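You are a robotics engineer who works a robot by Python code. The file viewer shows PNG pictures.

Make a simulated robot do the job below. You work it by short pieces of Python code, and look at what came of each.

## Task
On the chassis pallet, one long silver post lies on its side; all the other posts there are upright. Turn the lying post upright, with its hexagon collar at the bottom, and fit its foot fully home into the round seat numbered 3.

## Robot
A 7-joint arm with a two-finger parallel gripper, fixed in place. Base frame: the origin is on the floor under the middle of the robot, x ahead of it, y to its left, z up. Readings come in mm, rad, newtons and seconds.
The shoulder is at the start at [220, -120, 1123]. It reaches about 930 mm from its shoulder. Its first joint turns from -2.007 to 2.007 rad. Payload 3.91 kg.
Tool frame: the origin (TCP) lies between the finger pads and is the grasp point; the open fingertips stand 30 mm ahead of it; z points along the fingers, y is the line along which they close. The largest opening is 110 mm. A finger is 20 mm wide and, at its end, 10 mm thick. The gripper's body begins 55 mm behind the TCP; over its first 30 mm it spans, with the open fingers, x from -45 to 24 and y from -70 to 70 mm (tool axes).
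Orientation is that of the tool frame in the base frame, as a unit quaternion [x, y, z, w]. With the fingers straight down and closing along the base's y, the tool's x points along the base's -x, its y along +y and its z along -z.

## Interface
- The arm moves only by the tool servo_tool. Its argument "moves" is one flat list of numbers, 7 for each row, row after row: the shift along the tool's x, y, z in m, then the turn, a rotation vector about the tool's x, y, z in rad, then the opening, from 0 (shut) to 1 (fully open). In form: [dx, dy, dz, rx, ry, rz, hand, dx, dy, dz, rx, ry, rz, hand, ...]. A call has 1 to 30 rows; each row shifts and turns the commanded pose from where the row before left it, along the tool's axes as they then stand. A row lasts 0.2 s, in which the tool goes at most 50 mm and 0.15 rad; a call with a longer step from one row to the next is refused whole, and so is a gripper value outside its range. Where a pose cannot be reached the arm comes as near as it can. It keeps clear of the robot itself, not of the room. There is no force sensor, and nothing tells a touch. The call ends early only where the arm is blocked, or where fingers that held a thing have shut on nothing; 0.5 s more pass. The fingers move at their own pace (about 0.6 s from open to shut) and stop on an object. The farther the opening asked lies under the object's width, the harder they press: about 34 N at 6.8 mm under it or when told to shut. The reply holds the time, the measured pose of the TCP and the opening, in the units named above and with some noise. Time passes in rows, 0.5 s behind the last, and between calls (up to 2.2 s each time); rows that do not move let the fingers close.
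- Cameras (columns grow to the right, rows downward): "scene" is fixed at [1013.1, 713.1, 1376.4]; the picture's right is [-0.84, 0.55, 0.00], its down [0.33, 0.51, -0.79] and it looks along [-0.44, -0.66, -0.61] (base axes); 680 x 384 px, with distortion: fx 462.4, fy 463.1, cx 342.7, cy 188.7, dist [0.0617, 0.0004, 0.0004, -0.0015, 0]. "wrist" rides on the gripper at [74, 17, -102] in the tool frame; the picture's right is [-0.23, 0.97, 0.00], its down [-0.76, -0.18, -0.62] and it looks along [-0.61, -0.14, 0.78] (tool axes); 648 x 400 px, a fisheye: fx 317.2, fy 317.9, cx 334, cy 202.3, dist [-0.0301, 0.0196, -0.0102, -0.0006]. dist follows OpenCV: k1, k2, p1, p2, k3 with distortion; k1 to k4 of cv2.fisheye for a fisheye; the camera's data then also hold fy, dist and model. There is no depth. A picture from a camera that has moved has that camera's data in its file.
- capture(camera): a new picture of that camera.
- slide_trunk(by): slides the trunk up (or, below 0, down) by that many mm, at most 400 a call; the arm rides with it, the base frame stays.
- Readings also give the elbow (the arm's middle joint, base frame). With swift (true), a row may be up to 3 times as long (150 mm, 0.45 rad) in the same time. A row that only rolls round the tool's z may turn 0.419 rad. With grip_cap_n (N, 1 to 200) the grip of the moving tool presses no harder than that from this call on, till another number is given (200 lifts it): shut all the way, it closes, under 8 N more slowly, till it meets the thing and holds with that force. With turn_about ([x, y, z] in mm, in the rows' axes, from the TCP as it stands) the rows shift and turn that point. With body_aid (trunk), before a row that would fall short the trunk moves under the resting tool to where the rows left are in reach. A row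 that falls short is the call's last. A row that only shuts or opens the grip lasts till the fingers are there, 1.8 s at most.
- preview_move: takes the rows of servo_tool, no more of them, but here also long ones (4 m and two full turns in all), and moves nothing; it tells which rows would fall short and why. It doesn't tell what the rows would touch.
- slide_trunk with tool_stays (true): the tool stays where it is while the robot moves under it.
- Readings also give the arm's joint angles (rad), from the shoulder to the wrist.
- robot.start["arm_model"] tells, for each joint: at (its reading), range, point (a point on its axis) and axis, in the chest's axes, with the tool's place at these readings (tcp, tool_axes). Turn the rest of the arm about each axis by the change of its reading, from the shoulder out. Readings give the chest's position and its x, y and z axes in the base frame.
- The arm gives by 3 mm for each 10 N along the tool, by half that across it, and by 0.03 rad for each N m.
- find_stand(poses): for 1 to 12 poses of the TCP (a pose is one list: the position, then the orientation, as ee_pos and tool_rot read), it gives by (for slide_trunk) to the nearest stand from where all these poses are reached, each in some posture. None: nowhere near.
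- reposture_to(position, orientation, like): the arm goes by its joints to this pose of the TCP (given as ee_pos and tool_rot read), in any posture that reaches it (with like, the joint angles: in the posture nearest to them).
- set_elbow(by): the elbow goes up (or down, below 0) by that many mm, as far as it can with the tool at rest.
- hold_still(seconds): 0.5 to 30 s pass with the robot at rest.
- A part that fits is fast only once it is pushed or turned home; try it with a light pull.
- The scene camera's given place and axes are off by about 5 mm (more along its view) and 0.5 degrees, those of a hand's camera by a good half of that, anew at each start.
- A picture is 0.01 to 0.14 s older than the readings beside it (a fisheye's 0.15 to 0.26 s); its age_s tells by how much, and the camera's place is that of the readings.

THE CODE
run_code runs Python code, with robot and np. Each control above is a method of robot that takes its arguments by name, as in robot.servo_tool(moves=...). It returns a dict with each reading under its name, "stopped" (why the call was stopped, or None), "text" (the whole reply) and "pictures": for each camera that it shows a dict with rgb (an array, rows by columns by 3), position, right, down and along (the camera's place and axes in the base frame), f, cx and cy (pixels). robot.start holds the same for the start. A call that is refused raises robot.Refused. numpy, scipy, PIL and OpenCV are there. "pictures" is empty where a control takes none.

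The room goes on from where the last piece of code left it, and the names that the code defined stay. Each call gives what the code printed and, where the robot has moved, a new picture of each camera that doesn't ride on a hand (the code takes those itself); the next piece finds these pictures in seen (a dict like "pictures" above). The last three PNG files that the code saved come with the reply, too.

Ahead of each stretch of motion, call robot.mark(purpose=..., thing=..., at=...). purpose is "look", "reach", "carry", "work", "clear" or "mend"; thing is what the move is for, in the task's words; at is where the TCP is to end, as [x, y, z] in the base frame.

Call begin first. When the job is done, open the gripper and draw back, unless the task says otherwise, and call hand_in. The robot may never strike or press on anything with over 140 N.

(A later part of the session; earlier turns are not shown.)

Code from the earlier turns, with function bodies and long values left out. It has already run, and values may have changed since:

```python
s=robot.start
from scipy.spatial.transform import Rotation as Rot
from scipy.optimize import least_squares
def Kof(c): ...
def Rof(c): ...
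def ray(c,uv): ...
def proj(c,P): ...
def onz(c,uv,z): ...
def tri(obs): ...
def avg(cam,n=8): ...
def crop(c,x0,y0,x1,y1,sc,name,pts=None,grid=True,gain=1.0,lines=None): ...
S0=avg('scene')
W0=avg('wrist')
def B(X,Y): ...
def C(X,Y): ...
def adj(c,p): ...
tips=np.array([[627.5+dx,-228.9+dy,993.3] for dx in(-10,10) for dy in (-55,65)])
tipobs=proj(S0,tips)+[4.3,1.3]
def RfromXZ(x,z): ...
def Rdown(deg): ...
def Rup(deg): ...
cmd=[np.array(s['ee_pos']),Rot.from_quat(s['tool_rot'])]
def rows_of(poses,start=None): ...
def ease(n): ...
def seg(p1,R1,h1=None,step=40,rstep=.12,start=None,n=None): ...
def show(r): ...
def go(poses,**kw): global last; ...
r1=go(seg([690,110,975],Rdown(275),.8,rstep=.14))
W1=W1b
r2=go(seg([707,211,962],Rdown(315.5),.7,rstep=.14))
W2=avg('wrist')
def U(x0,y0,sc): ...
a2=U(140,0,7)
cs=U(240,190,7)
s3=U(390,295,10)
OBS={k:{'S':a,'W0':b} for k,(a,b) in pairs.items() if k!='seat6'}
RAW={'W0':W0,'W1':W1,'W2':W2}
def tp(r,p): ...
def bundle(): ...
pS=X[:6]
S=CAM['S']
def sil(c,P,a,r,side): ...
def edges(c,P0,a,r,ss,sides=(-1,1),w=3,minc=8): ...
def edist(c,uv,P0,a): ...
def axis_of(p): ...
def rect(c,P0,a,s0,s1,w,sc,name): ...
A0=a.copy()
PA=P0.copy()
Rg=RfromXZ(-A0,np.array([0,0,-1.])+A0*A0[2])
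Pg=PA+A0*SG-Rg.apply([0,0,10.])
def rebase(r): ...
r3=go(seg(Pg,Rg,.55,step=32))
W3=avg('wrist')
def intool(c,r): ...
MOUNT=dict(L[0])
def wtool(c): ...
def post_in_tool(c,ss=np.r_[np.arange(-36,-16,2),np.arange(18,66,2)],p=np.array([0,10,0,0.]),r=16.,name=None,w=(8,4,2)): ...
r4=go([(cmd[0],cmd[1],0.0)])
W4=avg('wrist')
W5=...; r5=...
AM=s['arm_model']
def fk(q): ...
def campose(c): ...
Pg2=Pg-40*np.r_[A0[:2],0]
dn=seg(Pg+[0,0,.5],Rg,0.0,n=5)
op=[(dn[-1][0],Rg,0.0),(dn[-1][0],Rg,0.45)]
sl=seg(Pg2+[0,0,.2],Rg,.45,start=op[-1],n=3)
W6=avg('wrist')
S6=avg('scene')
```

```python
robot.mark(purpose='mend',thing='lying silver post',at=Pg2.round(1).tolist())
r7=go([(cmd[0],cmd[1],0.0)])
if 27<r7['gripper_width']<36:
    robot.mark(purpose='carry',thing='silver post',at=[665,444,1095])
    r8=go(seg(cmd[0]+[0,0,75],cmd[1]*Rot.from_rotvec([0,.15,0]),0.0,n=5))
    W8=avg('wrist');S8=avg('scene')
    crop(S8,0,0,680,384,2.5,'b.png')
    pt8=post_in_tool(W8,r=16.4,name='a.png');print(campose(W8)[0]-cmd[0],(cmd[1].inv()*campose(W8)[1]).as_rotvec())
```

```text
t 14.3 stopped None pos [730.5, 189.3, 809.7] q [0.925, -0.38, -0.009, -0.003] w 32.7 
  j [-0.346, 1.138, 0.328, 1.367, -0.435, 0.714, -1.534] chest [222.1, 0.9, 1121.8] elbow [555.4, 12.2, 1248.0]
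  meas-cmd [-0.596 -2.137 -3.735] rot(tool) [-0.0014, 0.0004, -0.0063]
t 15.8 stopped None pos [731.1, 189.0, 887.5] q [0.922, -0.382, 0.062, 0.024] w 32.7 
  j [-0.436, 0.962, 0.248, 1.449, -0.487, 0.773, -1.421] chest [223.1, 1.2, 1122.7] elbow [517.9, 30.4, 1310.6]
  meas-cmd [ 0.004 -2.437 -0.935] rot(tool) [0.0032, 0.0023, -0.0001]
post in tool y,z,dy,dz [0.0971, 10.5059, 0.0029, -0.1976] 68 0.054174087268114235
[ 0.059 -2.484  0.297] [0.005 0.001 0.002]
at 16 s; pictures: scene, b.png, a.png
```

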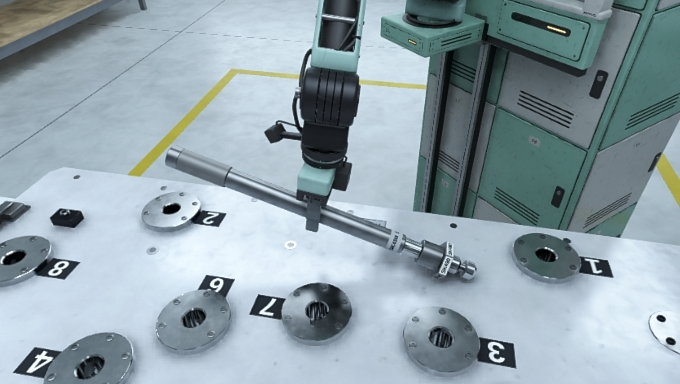

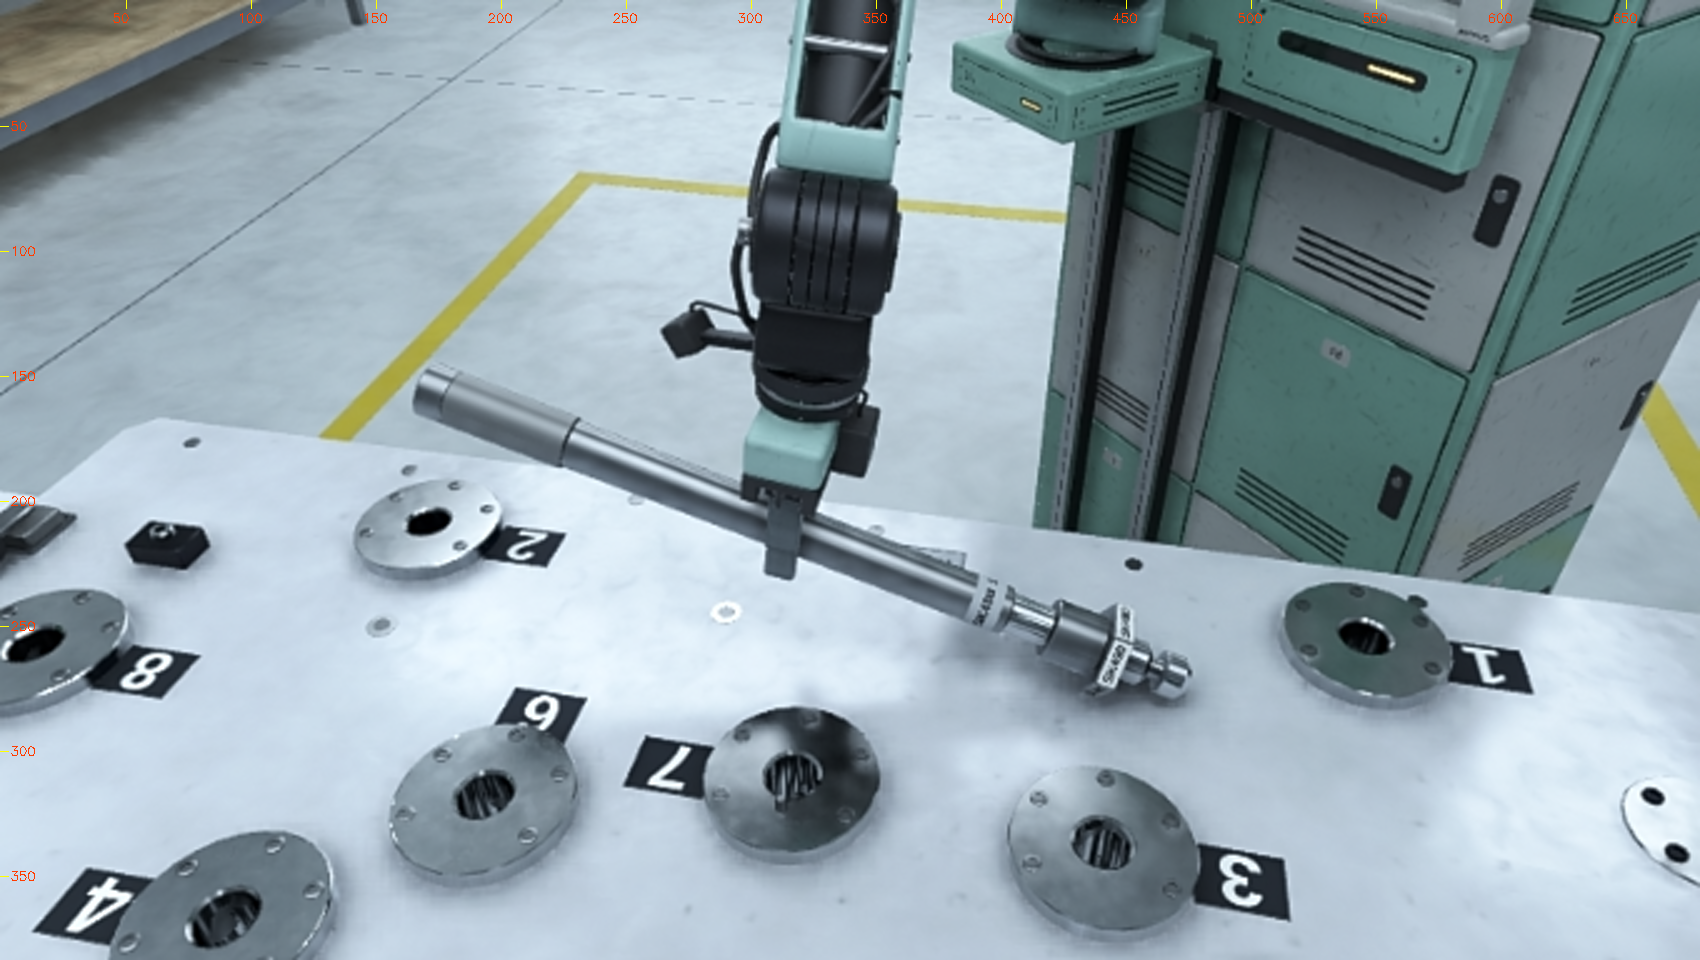

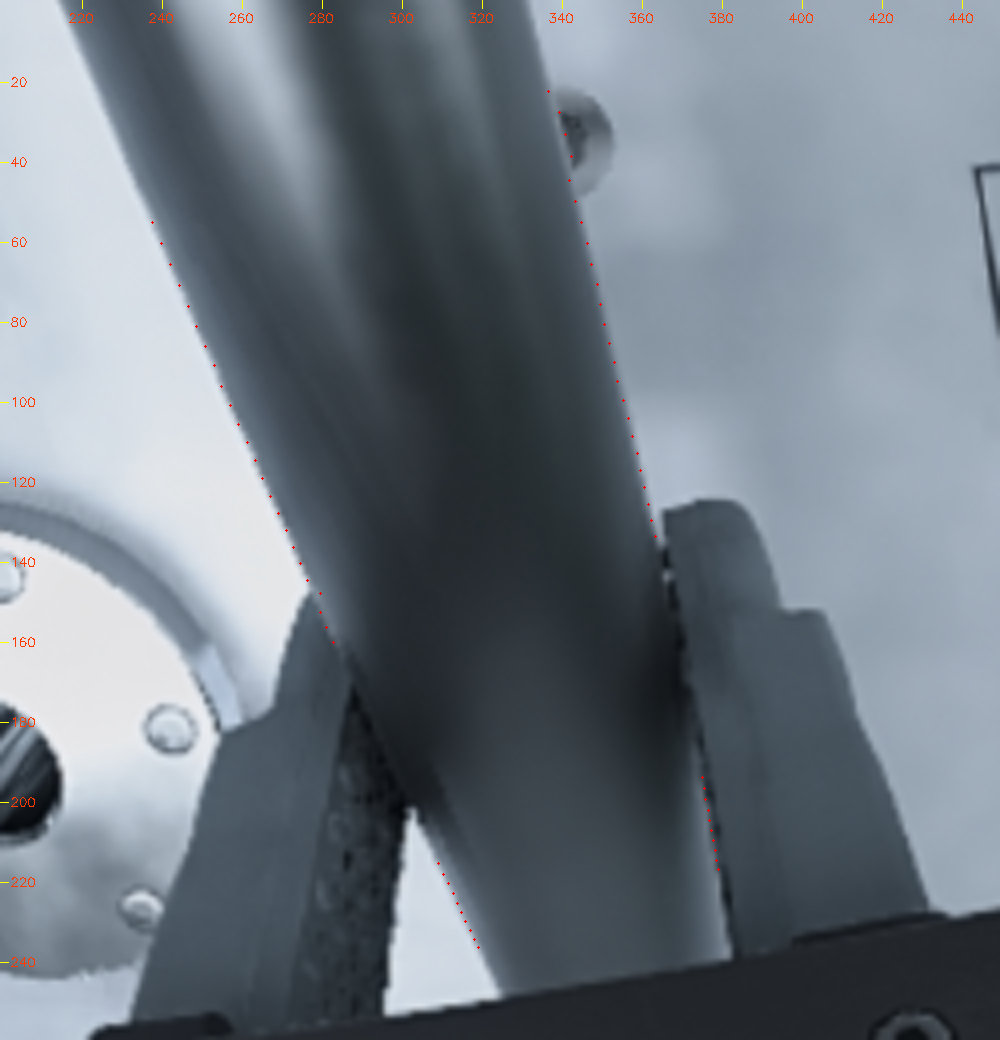

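```python
# add close wrist views to the camera fit
a3=U(30,10,5);b3=U(520,75,10);f5=U(0,0,2.5)
RAW['W3']=W3;RAW['W5']=W5
for k,v in {'7a':a3(229,45),'7b':a3(40,216),'f7a':a3(183,729),'f7b':a3(404,613),'f7c':a3(722,864),'f7d':a3(740,1152),'screwB':b3(370,289)}.items(): OBS[k]['W3']=v
for k,v in {'7b':f5(235,61),'f7a':f5(286,266),'f7b':f5(397,211),'f7c':f5(519,310.5),'f7d':f5(509.5,441),'f7e':f5(399.5,471),'screwB':f5(1263,159.5),'lab3':f5(1219,386)}.items(): OBS[k]['W5']=v
OBS['7c']=dict(W2=a2(448,346),W3=a3(399,456),W5=f5(392,156));OBS['lab4']=dict(S=cs(1012,286),W5=f5(1143,399))
def tpc(c,p): P,Q=campose(c);return P+Q.apply(p)
GR=[(tips[i]+[.57,1.64,.7],tipobs[i],1.0) for i in range(4)]+[(tpc(W2,[0,-47.6,30]),cs(630,125),.7),(tpc(W3,[0,-39.5,30]),U(250,150,7)(604,863),.7)]
_o=onz
OBS['7c']['S']=cs(321,764)
def bundle():
    names=list(OBS); ws=list(RAW)
    def cams(p):
        c={'S':adj(S0,p[:6])}
        for i,k in enumerate(ws): c[k]=adj(adj(RAW[k],p[6:12]),p[14+6*i:20+6*i])
        return c
    n0=14+6*len(ws)
    def res(p,verbose=False):
        c=cams(p);r=[]
        for i,k in enumerate(names):
            P=np.r_[p[n0+2*i:n0+2*i+2],p[13] if k[0]=='f' else p[12]]
            for cn,uv in OBS[k].items():
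                if (k,cn)==('7c','S'): continue
                e=proj(c[cn],P)-uv;r+=list(e/.3)
                if verbose and np.abs(e).max()>.6: print(k,cn,e)
        for P,uv,sg in GR:
            e=proj(c['S'],P)-uv;r+=list(e/sg)
            if verbose: print('grip',e)
        r+=list(p[:3]/.006)+list(p[3:6]/[3,3,6])+list(p[6:9]/.0035)+list(p[9:12]/[1.7,1.7,3])
        for i in range(len(ws)): r+=list(p[14+6*i:17+6*i]/.0004)+list(p[17+6*i:20+6*i]/.15)
        return r
    x0=np.r_[pS,np.zeros(6),778,790,np.zeros(6*len(ws)),np.concatenate([onz(S,OBS[k]['S'],780)[:2] for k in names])]
    o=least_squares(res,x0,x_scale='jac');res(o.x,True)
    sd=np.sqrt(np.diag(np.linalg.inv(o.jac.T@o.jac)))
    print('cost',o.cost,len(o.fun)-len(x0));print(np.round(o.x[:14],4).tolist(),'\n',sd[:14])
    return cams(o.x),o.x,{k:o.x[n0+2*i:n0+2*i+2] for i,k in enumerate(names)},sd
CAM,X,PT,sd=bundle()
pS=X[:6];pW=X[6:12];Z0=X[12];ZF=X[13];S=CAM['S'];MOUNT['position']=np.array([74,17,-102.])
sc3=onz(S,[s3(228,508),s3(255,245),s3(523,165),s3(783,335),s3(787,612)],ZF)
SEAT=((sc3[0]+sc3[3])/2+(sc3[1]+sc3[4])/2+(sc3[0]+sc3[2]+sc3[4])/3)/3;print('SEAT',SEAT)
pt8=post_in_tool(W8,r=16.4,p=pt8)
def post_world(Wc,p):
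    P,Q=campose(Wc);a=-Q.apply([1,p[2],p[3]]);return P+Q.apply([0,p[0],p[1]]),a/np.linalg.norm(a)
G8,a8=post_world(W8,pt8);Sx=dict(S,rgb=S8['rgb'])
p=pt8.copy()
for it in range(3):
    E=edges(Sx,*post_world(W8,p),16.4,np.r_[np.arange(-145,-40,4),np.arange(40,120,4)],w=3-it*.7)
    o=least_squares(lambda q:edist(Sx,[e[0] for e in E],*post_world(W8,[p[0],q[0],p[2],q[1]]))-q[2],[p[1],p[3],16.4],loss='cauchy',f_scale=.3);p[[1,3]]=o.x[:2];print(o.x)
pt8s=p;G8,a8=post_world(W8,p);print(G8,a8,G8+283*a8)
rect(Sx,G8,a8,120,300,45,9,'a.png')
```

```text
grip [0.089 0.536]
grip [0.126 0.566]
grip [0.132 0.618]
grip [0.163 0.652]
grip [-0.73  -1.197]
grip [ 0.092 -1.263]
cost 70.38623468159963 110
[-0.0029, -0.0095, 0.0041, -0.6301, -5.5008, -1.5538, 0.0003, 0.0008, 0.0036, -1.1305, 2.1542, -1.8429, 780.2842, 793.1874] 
 [0.002 0.002 0.002 1.566 1.495 1.469 0.001 0.001 0.001 0.46  0.693 0.657 0.79  0.798]
SEAT [674.557 444.758 793.187]
post in tool y,z,dy,dz [-1.876, 9.3841, 0.0023, -0.1975] 68 0.07028097173226833
[ 7.412 -0.184 16.187]
[ 7.126 -0.185 16.422]
[ 7.124 -0.185 16.41 ]
[733.172 189.638 881.68 ] [-0.668  0.676 -0.31 ] [544.057 381.05  794.01 ]
at 16 s; pictures: a.png
```

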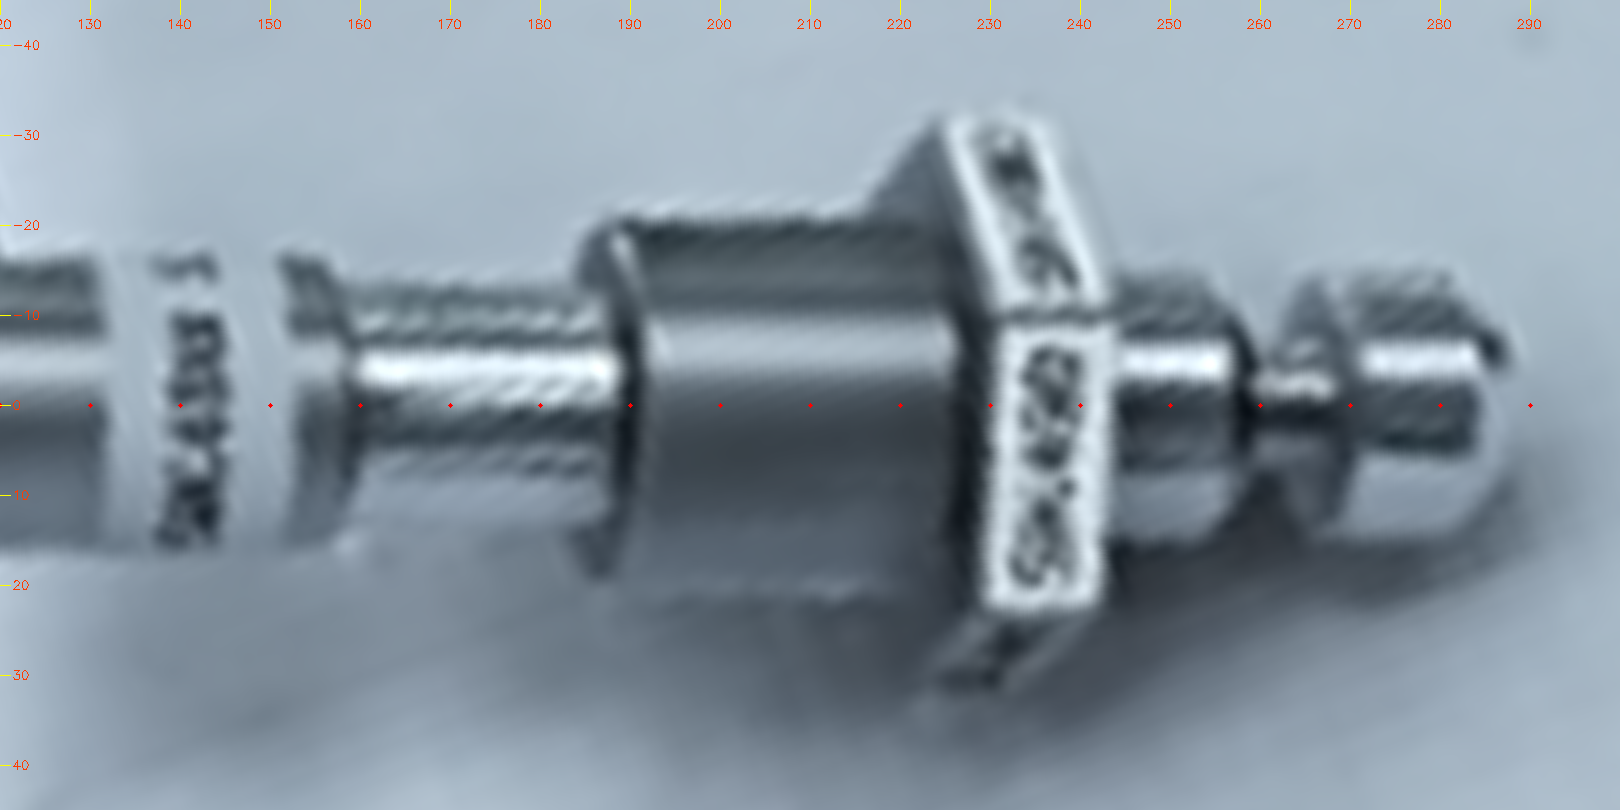

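```python
LT=285.5
P8,Q8=campose(W8)
pin=np.array([0,9.5,0.0,-0.187])
g_t=np.array([0,pin[0],pin[1]]);a_t=-np.array([1,pin[2],pin[3]]);a_t/=np.linalg.norm(a_t)
G8,a8=post_world(W8,pin)
phi0=np.arcsin(-a8[2]);psi0=np.arctan2(-a8[1],-a8[0]);psi1=np.radians(-10)
def Rpost(phi,psi):
    x=np.array([np.cos(phi)*np.cos(psi),np.cos(phi)*np.sin(psi),np.sin(phi)]);y=np.array([np.sin(psi),-np.cos(psi),0])
    return Rot.from_matrix(np.c_[x,y,np.cross(x,y)])
Rrel=Rot.from_rotvec([0,np.arctan(pin[3]),0])
print('check',((Rpost(phi0,psi0)*Rrel).inv()*Q8).as_rotvec())
sm=lambda t:(lambda u:3*u*u-2*u**3)(np.clip(t,0,1))
C0=G8+274*a8
low=lambda ph:max(281.5*np.sin(ph)+14.7*abs(np.cos(ph)),LT*np.sin(ph)+10.7*abs(np.cos(ph)))
zt=G8[2]-low(phi0);print(zt)
N=29;path=[]
e0=((Rpost(phi0,psi0)*Rrel).inv()*Q8).as_rotvec()
for i in range(1,N+1):
    t=i/N;u=np.clip(t/.74,0,1)
    phi=phi0+(np.pi/2-phi0)*(.6*sm(u)+.4*(1-(1-u)**2));psi=psi0+(psi1-psi0)*sm(t/.9)
    Rp=Rpost(phi,psi);x=Rp.apply([1,0,0]);k=sm((t-.56)/.44)
    Cc=C0[:2]-15*(phi-phi0)*np.array([np.cos(psi0),np.sin(psi0)]);Cc=Cc*(1-k)+SEAT[:2]*k
    lift=1.2*sm(t/.4)+(805-zt-1.2)*sm((t-.5)/.22)
    G=np.r_[Cc+274*x[:2],zt+low(phi)+lift];Q=Rp*Rrel*Rot.from_rotvec(e0*(1-sm(t)))
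    path.append((G-Q.apply(g_t),Q,0.0));print(i,round(np.degrees(phi),1),round(lift,1),G-LT*x,path[-1][0])
cmd[0],cmd[1]=P8,Q8
rw=np.array(rows_of(path)).reshape(-1,7);print(np.linalg.norm(rw[:,:3],axis=1),np.linalg.norm(rw[:,3:6],axis=1))
print(robot.preview_move(moves=rows_of(path)))
```

```text
check [ 0.005  0.    -0.001]
777.6217195696358
1 21.0 0.0 [540.532 381.003 789.93 ] [727.5   193.585 901.799]
2 24.3 0.1 [540.05  381.375 789.465] [723.593 200.179 916.263]
3 27.9 0.2 [539.526 381.733 788.937] [719.159 208.676 931.698]
4 31.8 0.3 [538.979 382.069 788.336] [713.931 218.964 947.666]
5 35.9 0.5 [538.43  382.381 787.657] [707.661 230.862 963.727]
6 40.2 0.6 [537.899 382.668 786.898] [700.148 244.122 979.454]
7 44.6 0.8 [537.401 382.934 786.06 ] [691.251 258.429 994.45 ]
8 49.1 0.9 [536.951 383.183 785.553] [ 680.909  273.412 1008.766]
9 53.6 1.0 [536.556 383.421 785.019] [ 669.151  288.666 1021.741]
10 58.1 1.1 [536.223 383.656 784.421] [ 656.099  303.774 1033.109]
11 62.4 1.2 [535.952 383.894 783.764] [ 641.97   318.329 1042.722]
12 66.7 1.2 [535.743 384.142 783.059] [ 627.063  331.965 1050.521]
13 70.7 1.2 [535.589 384.401 782.355] [ 611.748  344.375 1056.573]
14 74.5 1.2 [535.484 384.672 781.677] [ 596.444  355.324 1060.998]
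15 78.0 1.7 [535.419 384.952 781.498] [ 581.601  364.665 1064.435]
16 81.2 4.9 [535.384 385.233 784.121] [ 567.676  372.335 1069.408]
17 83.9 10.1 [536.782 386.115 788.859] [ 556.53   378.964 1075.488]
18 86.3 16.2 [542.548 388.825 794.512] [ 551.532  385.877 1081.755]
19 88.1 21.9 [552.052 393.042 799.884] [ 552.457  392.908 1087.282]
20 89.3 26.0 [564.49  398.404 803.775] [ 558.876  399.883 1091.114]
21 89.9 27.4 [579.039 404.573 805.013] [ 570.307  406.662 1092.271]
22 90.0 27.4 [594.865 411.235 805.   ] [ 585.741  413.222 1092.246]
23 90.0 27.4 [611.185 418.1   805.   ] [ 602.029  419.936 1092.246]
24 90.0 27.4 [627.199 424.837 805.   ] [ 618.021  426.558 1092.246]
25 90.0 27.4 [642.104 431.107 805.   ] [ 632.913  432.755 1092.246]
26 90.0 27.4 [655.097 436.572 805.   ] [ 645.9    438.192 1092.246]
27 90.0 27.4 [665.372 440.895 805.   ] [ 656.175  442.515 1092.246]
28 90.0 27.4 [672.126 443.736 805.   ] [ 662.93   445.357 1092.246]
29 90.0 27.4 [674.557 444.758 805.   ] [ 665.36   446.38  1092.246]
[0.014 0.016 0.018 0.02  0.021 0.022 0.023 0.023 0.023 0.023 0.022 0.022 0.021 0.019 0.018 0.017 0.014 0.011 0.009 0.01  0.013 0.017 0.018 0.017
 0.016 0.014 0.011 0.007 0.003] [0.05  0.058 0.064 0.07  0.075 0.078 0.081 0.083 0.084 0.084 0.084 0.082 0.079 0.075 0.07  0.065 0.058 0.051 0.043 0.034 0.026 0.02  0.017 0.012
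 0.008 0.003 0.    0.    0.   ]
{'stopped': None, 'text': 'every row is in reach', 'every row is in reach': '', 'pictures': {}}
at 16 s; pictures: scene
```

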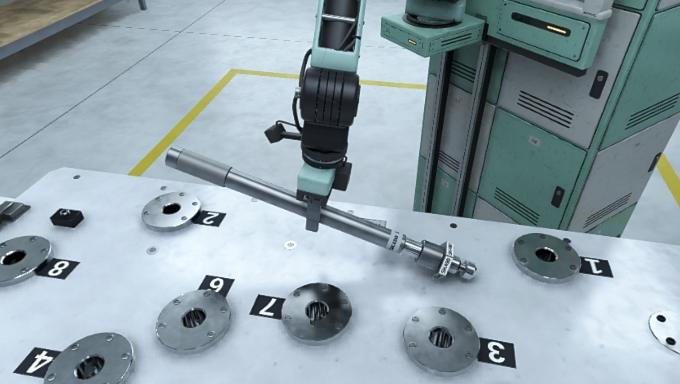

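```python
path=[]
for i in range(1,N+1):
    t=i/N;u=np.clip(t/.74,0,1)
    phi=phi0+(np.pi/2-phi0)*(.6*sm(u)+.4*(1-(1-u)**2));psi=psi0+(psi1-psi0)*sm(t/.9)
    Rp=Rpost(phi,psi);x=Rp.apply([1,0,0]);k=sm((t-.56)/.44)
    Cc=C0[:2]-15*(phi-phi0)*np.array([np.cos(psi0),np.sin(psi0)]);Cc=Cc*(1-k)+SEAT[:2]*k
    lift=4*sm(t/.45)+(809-zt-4)*sm((t-.5)/.22)
    G=np.r_[Cc+274*x[:2],zt+low(phi)+lift];Q=Rp*Rrel*Rot.from_rotvec(e0*(1-sm(t)))
    path.append((G-Q.apply(g_t),Q,0.0))
robot.mark(purpose='carry',thing='silver post',at=path[-1][0].round(1).tolist())
r9=go(path)
W9=avg('wrist');S9=avg('scene')
crop(S9,0,0,680,384,2.5,'b.png');crop(W9,0,0,648,400,2.5,'a.png')
pt9=post_in_tool(W9,r=16.4,p=pt8);print(campose(W9)[0]-cmd[0],(cmd[1].inv()*campose(W9)[1]).as_rotvec())
```

```text
t 22.9 stopped None pos [665.7, 449.9, 1095.8] q [0.769, -0.064, 0.634, 0.057] w 32.7 
  j [-1.215, 1.028, -0.063, 1.117, -1.478, 1.26, -1.031] chest [221.2, 1.1, 1121.0] elbow [342.9, 204.0, 1286.8]
  meas-cmd [ 0.34   3.52  -0.446] rot(tool) [0.0018, -0.0064, -0.007]
post in tool y,z,dy,dz [-1.217, 7.8976, -0.0101, -0.1894] 67 0.12669116123392854
[-0.92   1.592 -0.661] [ 0.001 -0.007 -0.006]
at 23 s; pictures: scene, b.png, a.png
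```

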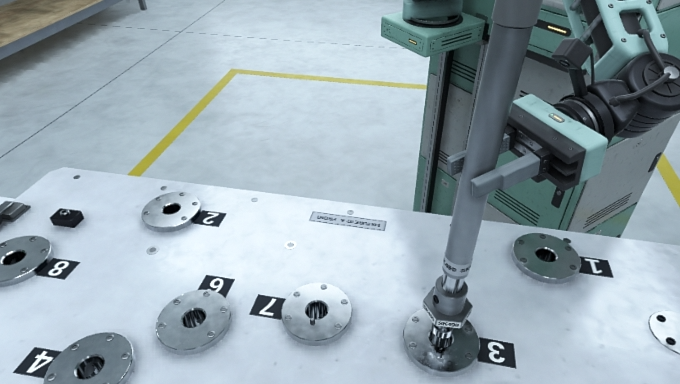

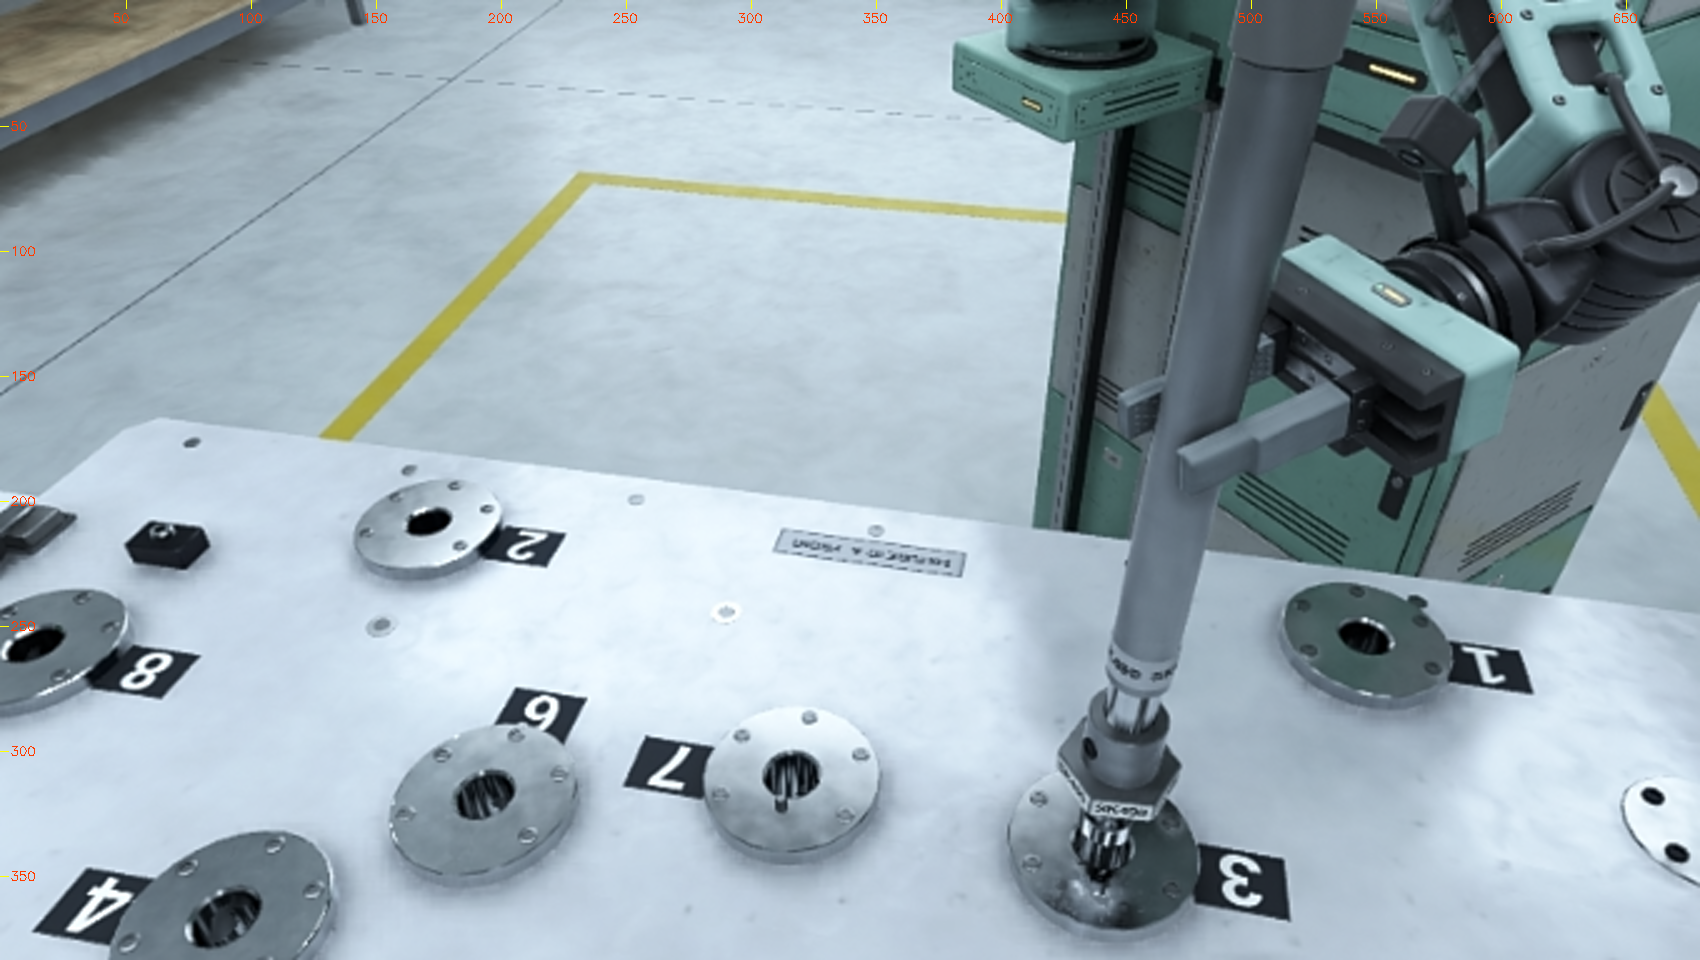

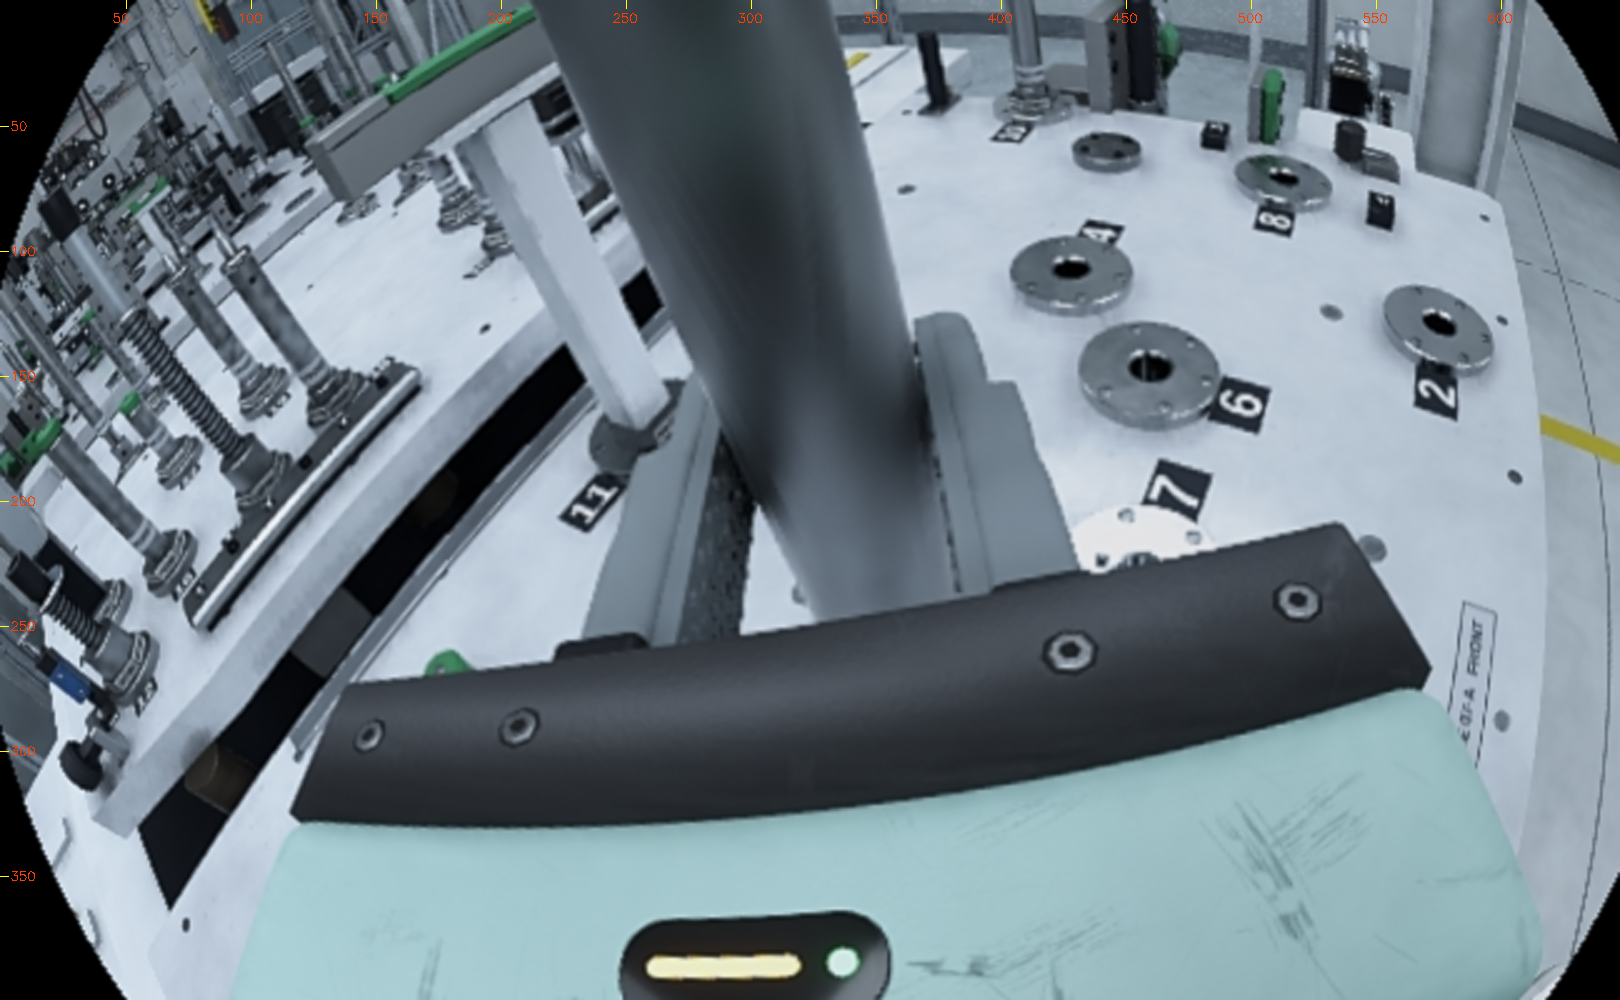

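```python
crop(W9,420,105,630,300,7,'a.png');crop(S9,395,245,505,380,10,'b.png')
pt9=post_in_tool(W9,r=16.4,p=pt8,name='c.png',w=(2,2,1.5))
```

```text
post in tool y,z,dy,dz [-1.2191, 7.8869, -0.0104, -0.1905] 66 0.12103783547268243
at 23 s; pictures: a.png, b.png, c.png
```

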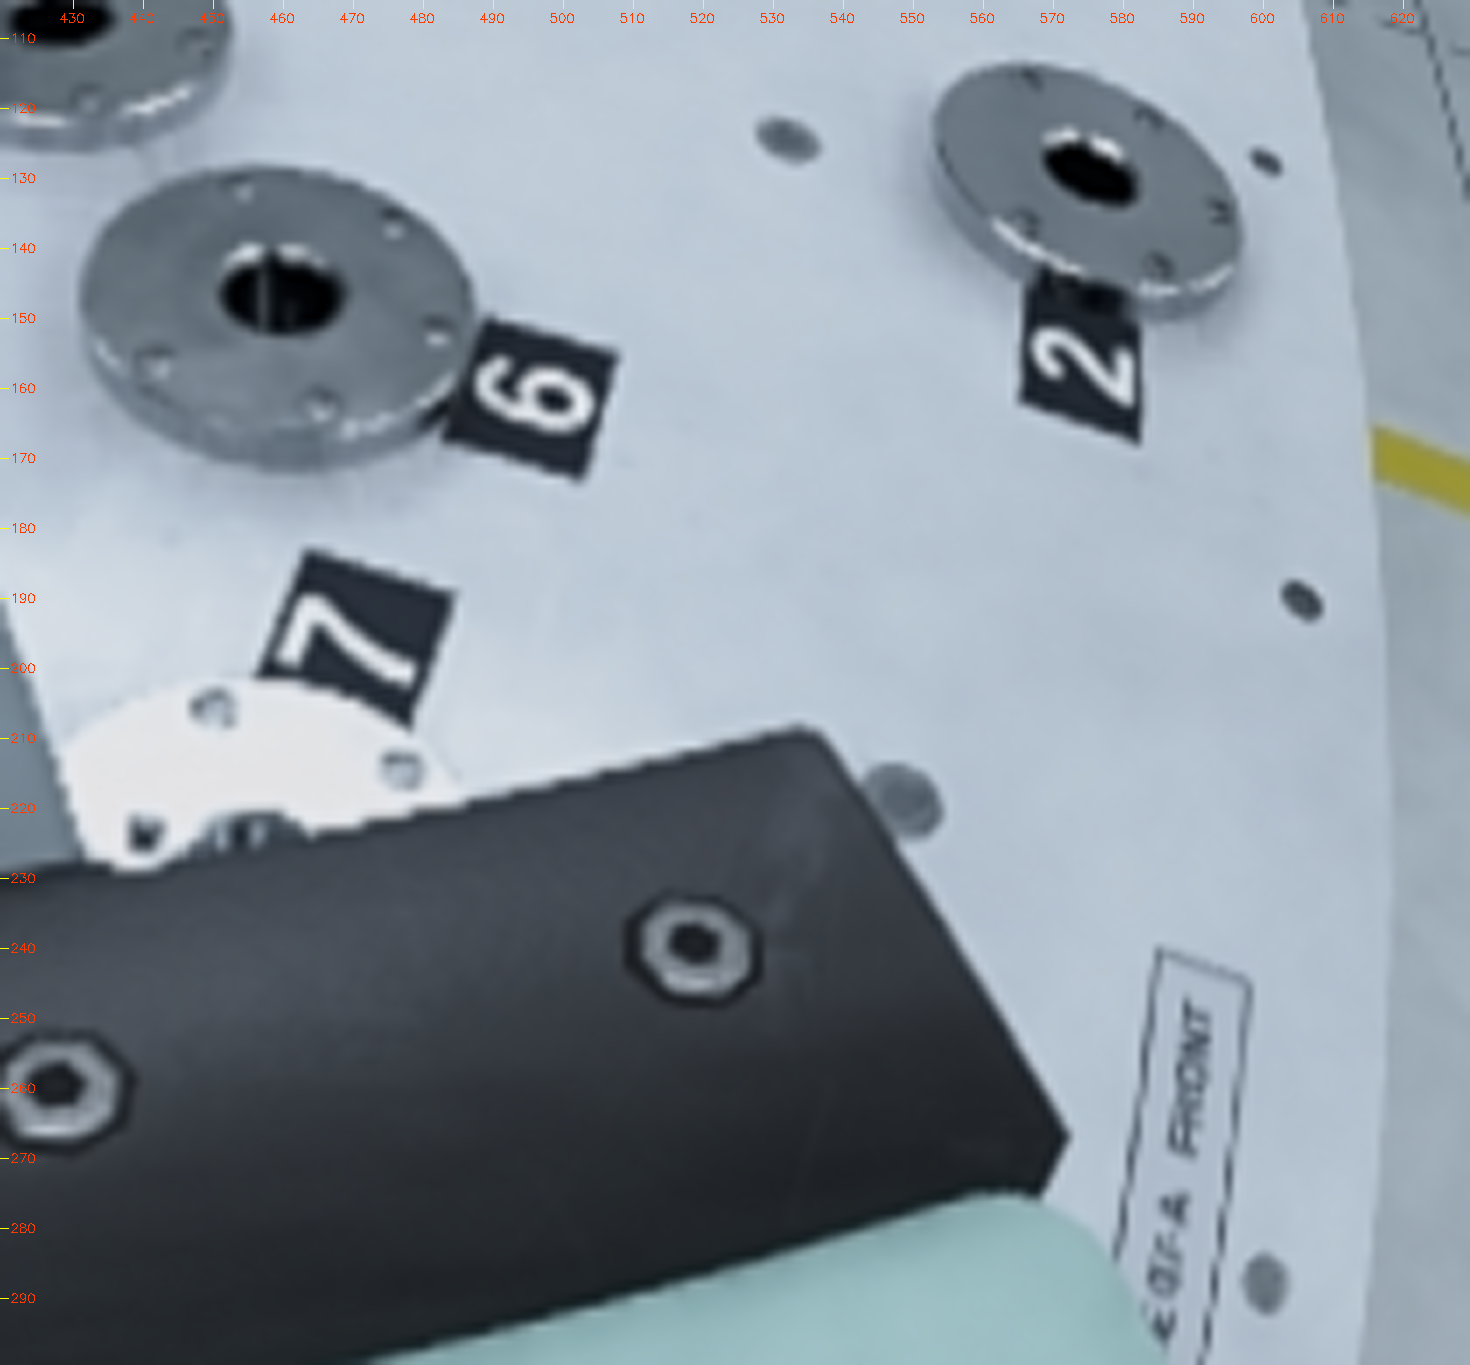

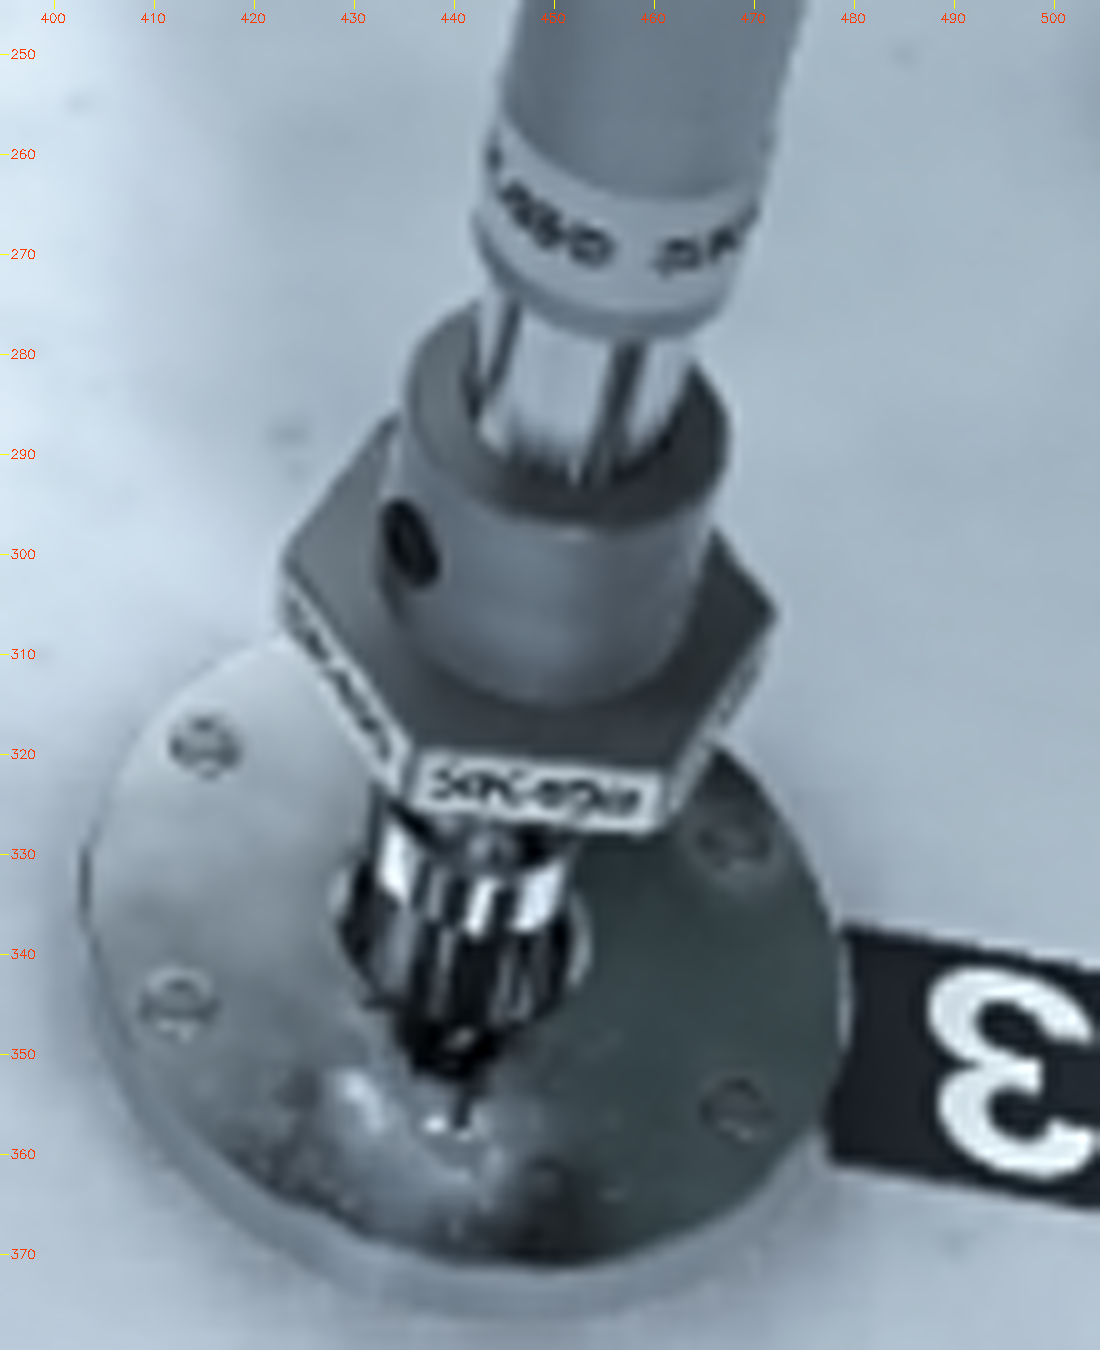

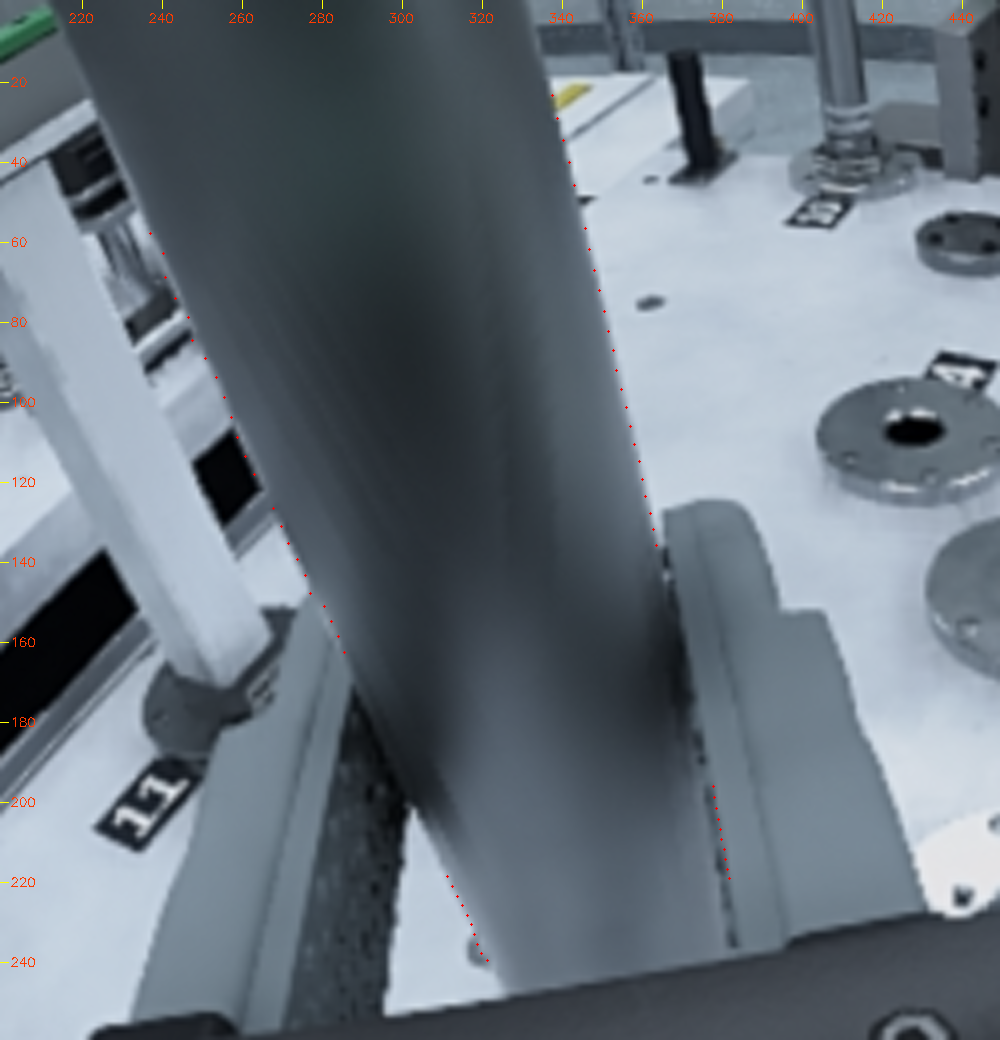

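```python
a9=U(420,105,7);b9=U(395,245,10);RAW['W9']=W9
for k,v in {'6a':a9(620,354),'6b':a9(582,483),'7a':a9(456,592),'7b':a9(306,548),'f7a':a9(214,708),'f7b':a9(403,769),'screwA':a9(1302,601),'screwB':a9(1265,1284),'lab1':a9(1251,983),'lab2':a9(1160,947)}.items(): OBS[k]['W9']=v
OBS['screwD']=dict(S=B(201,47),W9=a9(1266,162));OBS['screwE']=dict(S=B(134,422),W9=a9(788,140))
CAM,X,PT,sd=bundle()
pS=X[:6];pW=X[6:12];Z0=X[12];ZF=X[13];S=CAM['S']
sc3=onz(S,[s3(228,508),s3(255,245),s3(523,165),s3(783,335),s3(787,612)],ZF)
SEAT=((sc3[0]+sc3[3])/2+(sc3[1]+sc3[4])/2+(sc3[0]+sc3[2]+sc3[4])/3)/3;print('SEAT',SEAT)
def ring(G,a,s_,r,th):
    e1=np.cross(a,[0,1,0]);e1/=np.linalg.norm(e1);e2=np.cross(e1,a)
    return G+a*s_+r*(np.cos(th)[:,None]*e1+np.sin(th)[:,None]*e2)
def fitpost(Sc,Wc,G,a,lowest=122,verbose=True):
    ax=lambda p:(G+[p[0],p[1],0],(lambda v:v/np.linalg.norm(v))(a+[p[2],p[3],0]))
    p=np.array([0,0,0,0,16.4,16.4])
    for w in(6,3,1.5):
        ES=edges(Sc,*ax(p),p[4],np.r_[np.arange(-140,-35,2),np.arange(40,lowest,2)],w=w,minc=5)
        EW=edges(Wc,*ax(p),p[5],np.arange(-68,-18,1),w=w*1.5,minc=6)+edges(Wc,*ax(p),p[5],np.arange(16,36,1),w=w*1.5,minc=6)
        EW=[e for e in EW if not(e[0][0]>350 and e[0][1]>120)]
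        f=lambda p:np.r_[edist(Sc,[e[0] for e in ES],*ax(p))-p[4],edist(Wc,[e[0] for e in EW],*ax(p))-p[5]]
        o=least_squares(f,p,loss='cauchy',f_scale=.15,x_scale='jac');p=o.x
    G1,a1_=ax(p)
    if verbose: print('G',G1,'a',np.round(a1_,4).tolist(),'r',p[4:],len(ES),len(EW),np.median(np.abs(o.fun)),'tip',G1+LT*a1_,'tip-seat',G1+LT*a1_-SEAT)
    return G1,a1_
Sx=dict(S,rgb=S9['rgb'])
Gk,ak=post_world(W9,pin);print('kin',Gk,ak,Gk+LT*ak-SEAT)
G9,a9v=fitpost(Sx,CAM['W9'],Gk,ak)
th=np.linspace(0,2*np.pi,60)
hexo=np.array([b9(283,556),b9(413,742),b9(672,764),b9(778,608)])
H=onz(Sx,hexo,(G9+222.5*a9v)[2]);print(H,'hex centre',(H[0]+H[3])/2,H[0]+H[2]-H[1],H[1]+H[3]-H[2],'model',G9+222.5*a9v)
lines=[proj(Sx,ring(G9,a9v,s_,r,th)) for s_,r in((128.5,16.5),(156.5,16.4),(187.5,21),(222.5,21),(281.5,14.7))]+[proj(Sx,ring(SEAT-[0,0,.7],np.array([0,0,-1.]),0,r,th)) for r in(17.5,55)]
crop(Sx,395,245,505,380,10,'a.png',lines=lines)
crop(Sx,440,0,560,210,6,'b.png',lines=[proj(Sx,ring(G9,a9v,-153.5,18,th))]+[proj(Sx,np.array([tpc(W9,[x,y,30]) for x,y in((-10,sg*16.4),(10,sg*16.4),(10,sg*26.4),(-10,sg*26.4),(-10,sg*16.4))])) for sg in(-1,1)])
```

```text
lab1 W9 [-0.641 -0.107]
lab2 W9 [-0.856  0.124]
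f7c W1 [ 0.625 -0.019]
grip [-0.477  0.891]
grip [-0.212  0.912]
grip [-0.426  1.004]
grip [-0.16   1.031]
grip [ 0.235 -0.756]
grip [ 1.027 -0.972]
cost 98.21052040758754 134
[-0.0038, -0.0062, 0.0081, -4.2196, -6.767, -1.7203, 0.0002, -0.0049, 0.0076, -0.4349, 1.2892, -2.8648, 780.5595, 793.5739] 
 [0.002 0.002 0.001 1.356 1.302 1.175 0.001 0.001 0.001 0.392 0.426 0.28  0.465 0.454]
SEAT [676.689 443.958 793.574]
kin [ 673.625  446.361 1093.77 ] [-0.008 -0.004 -1.   ] [-5.402  1.179 14.709]
G [ 674.84   448.024 1093.77 ] a [0.0282, -0.003, -0.9996] r [16.602 16.584] 180 110 0.10340913773150895 tip [682.883 447.163 808.385] tip-seat [ 6.194  3.204 14.811]
[[701.975 423.282 871.36 ]
 [707.927 455.603 871.36 ]
 [682.105 476.655 871.36 ]
 [652.2   466.496 871.36 ]] hex centre [677.087 444.889 871.36 ] [676.153 444.334 871.36 ] [678.022 445.444 871.36 ] model [681.108 447.353 871.36 ]
at 23 s; pictures: a.png, b.png
```

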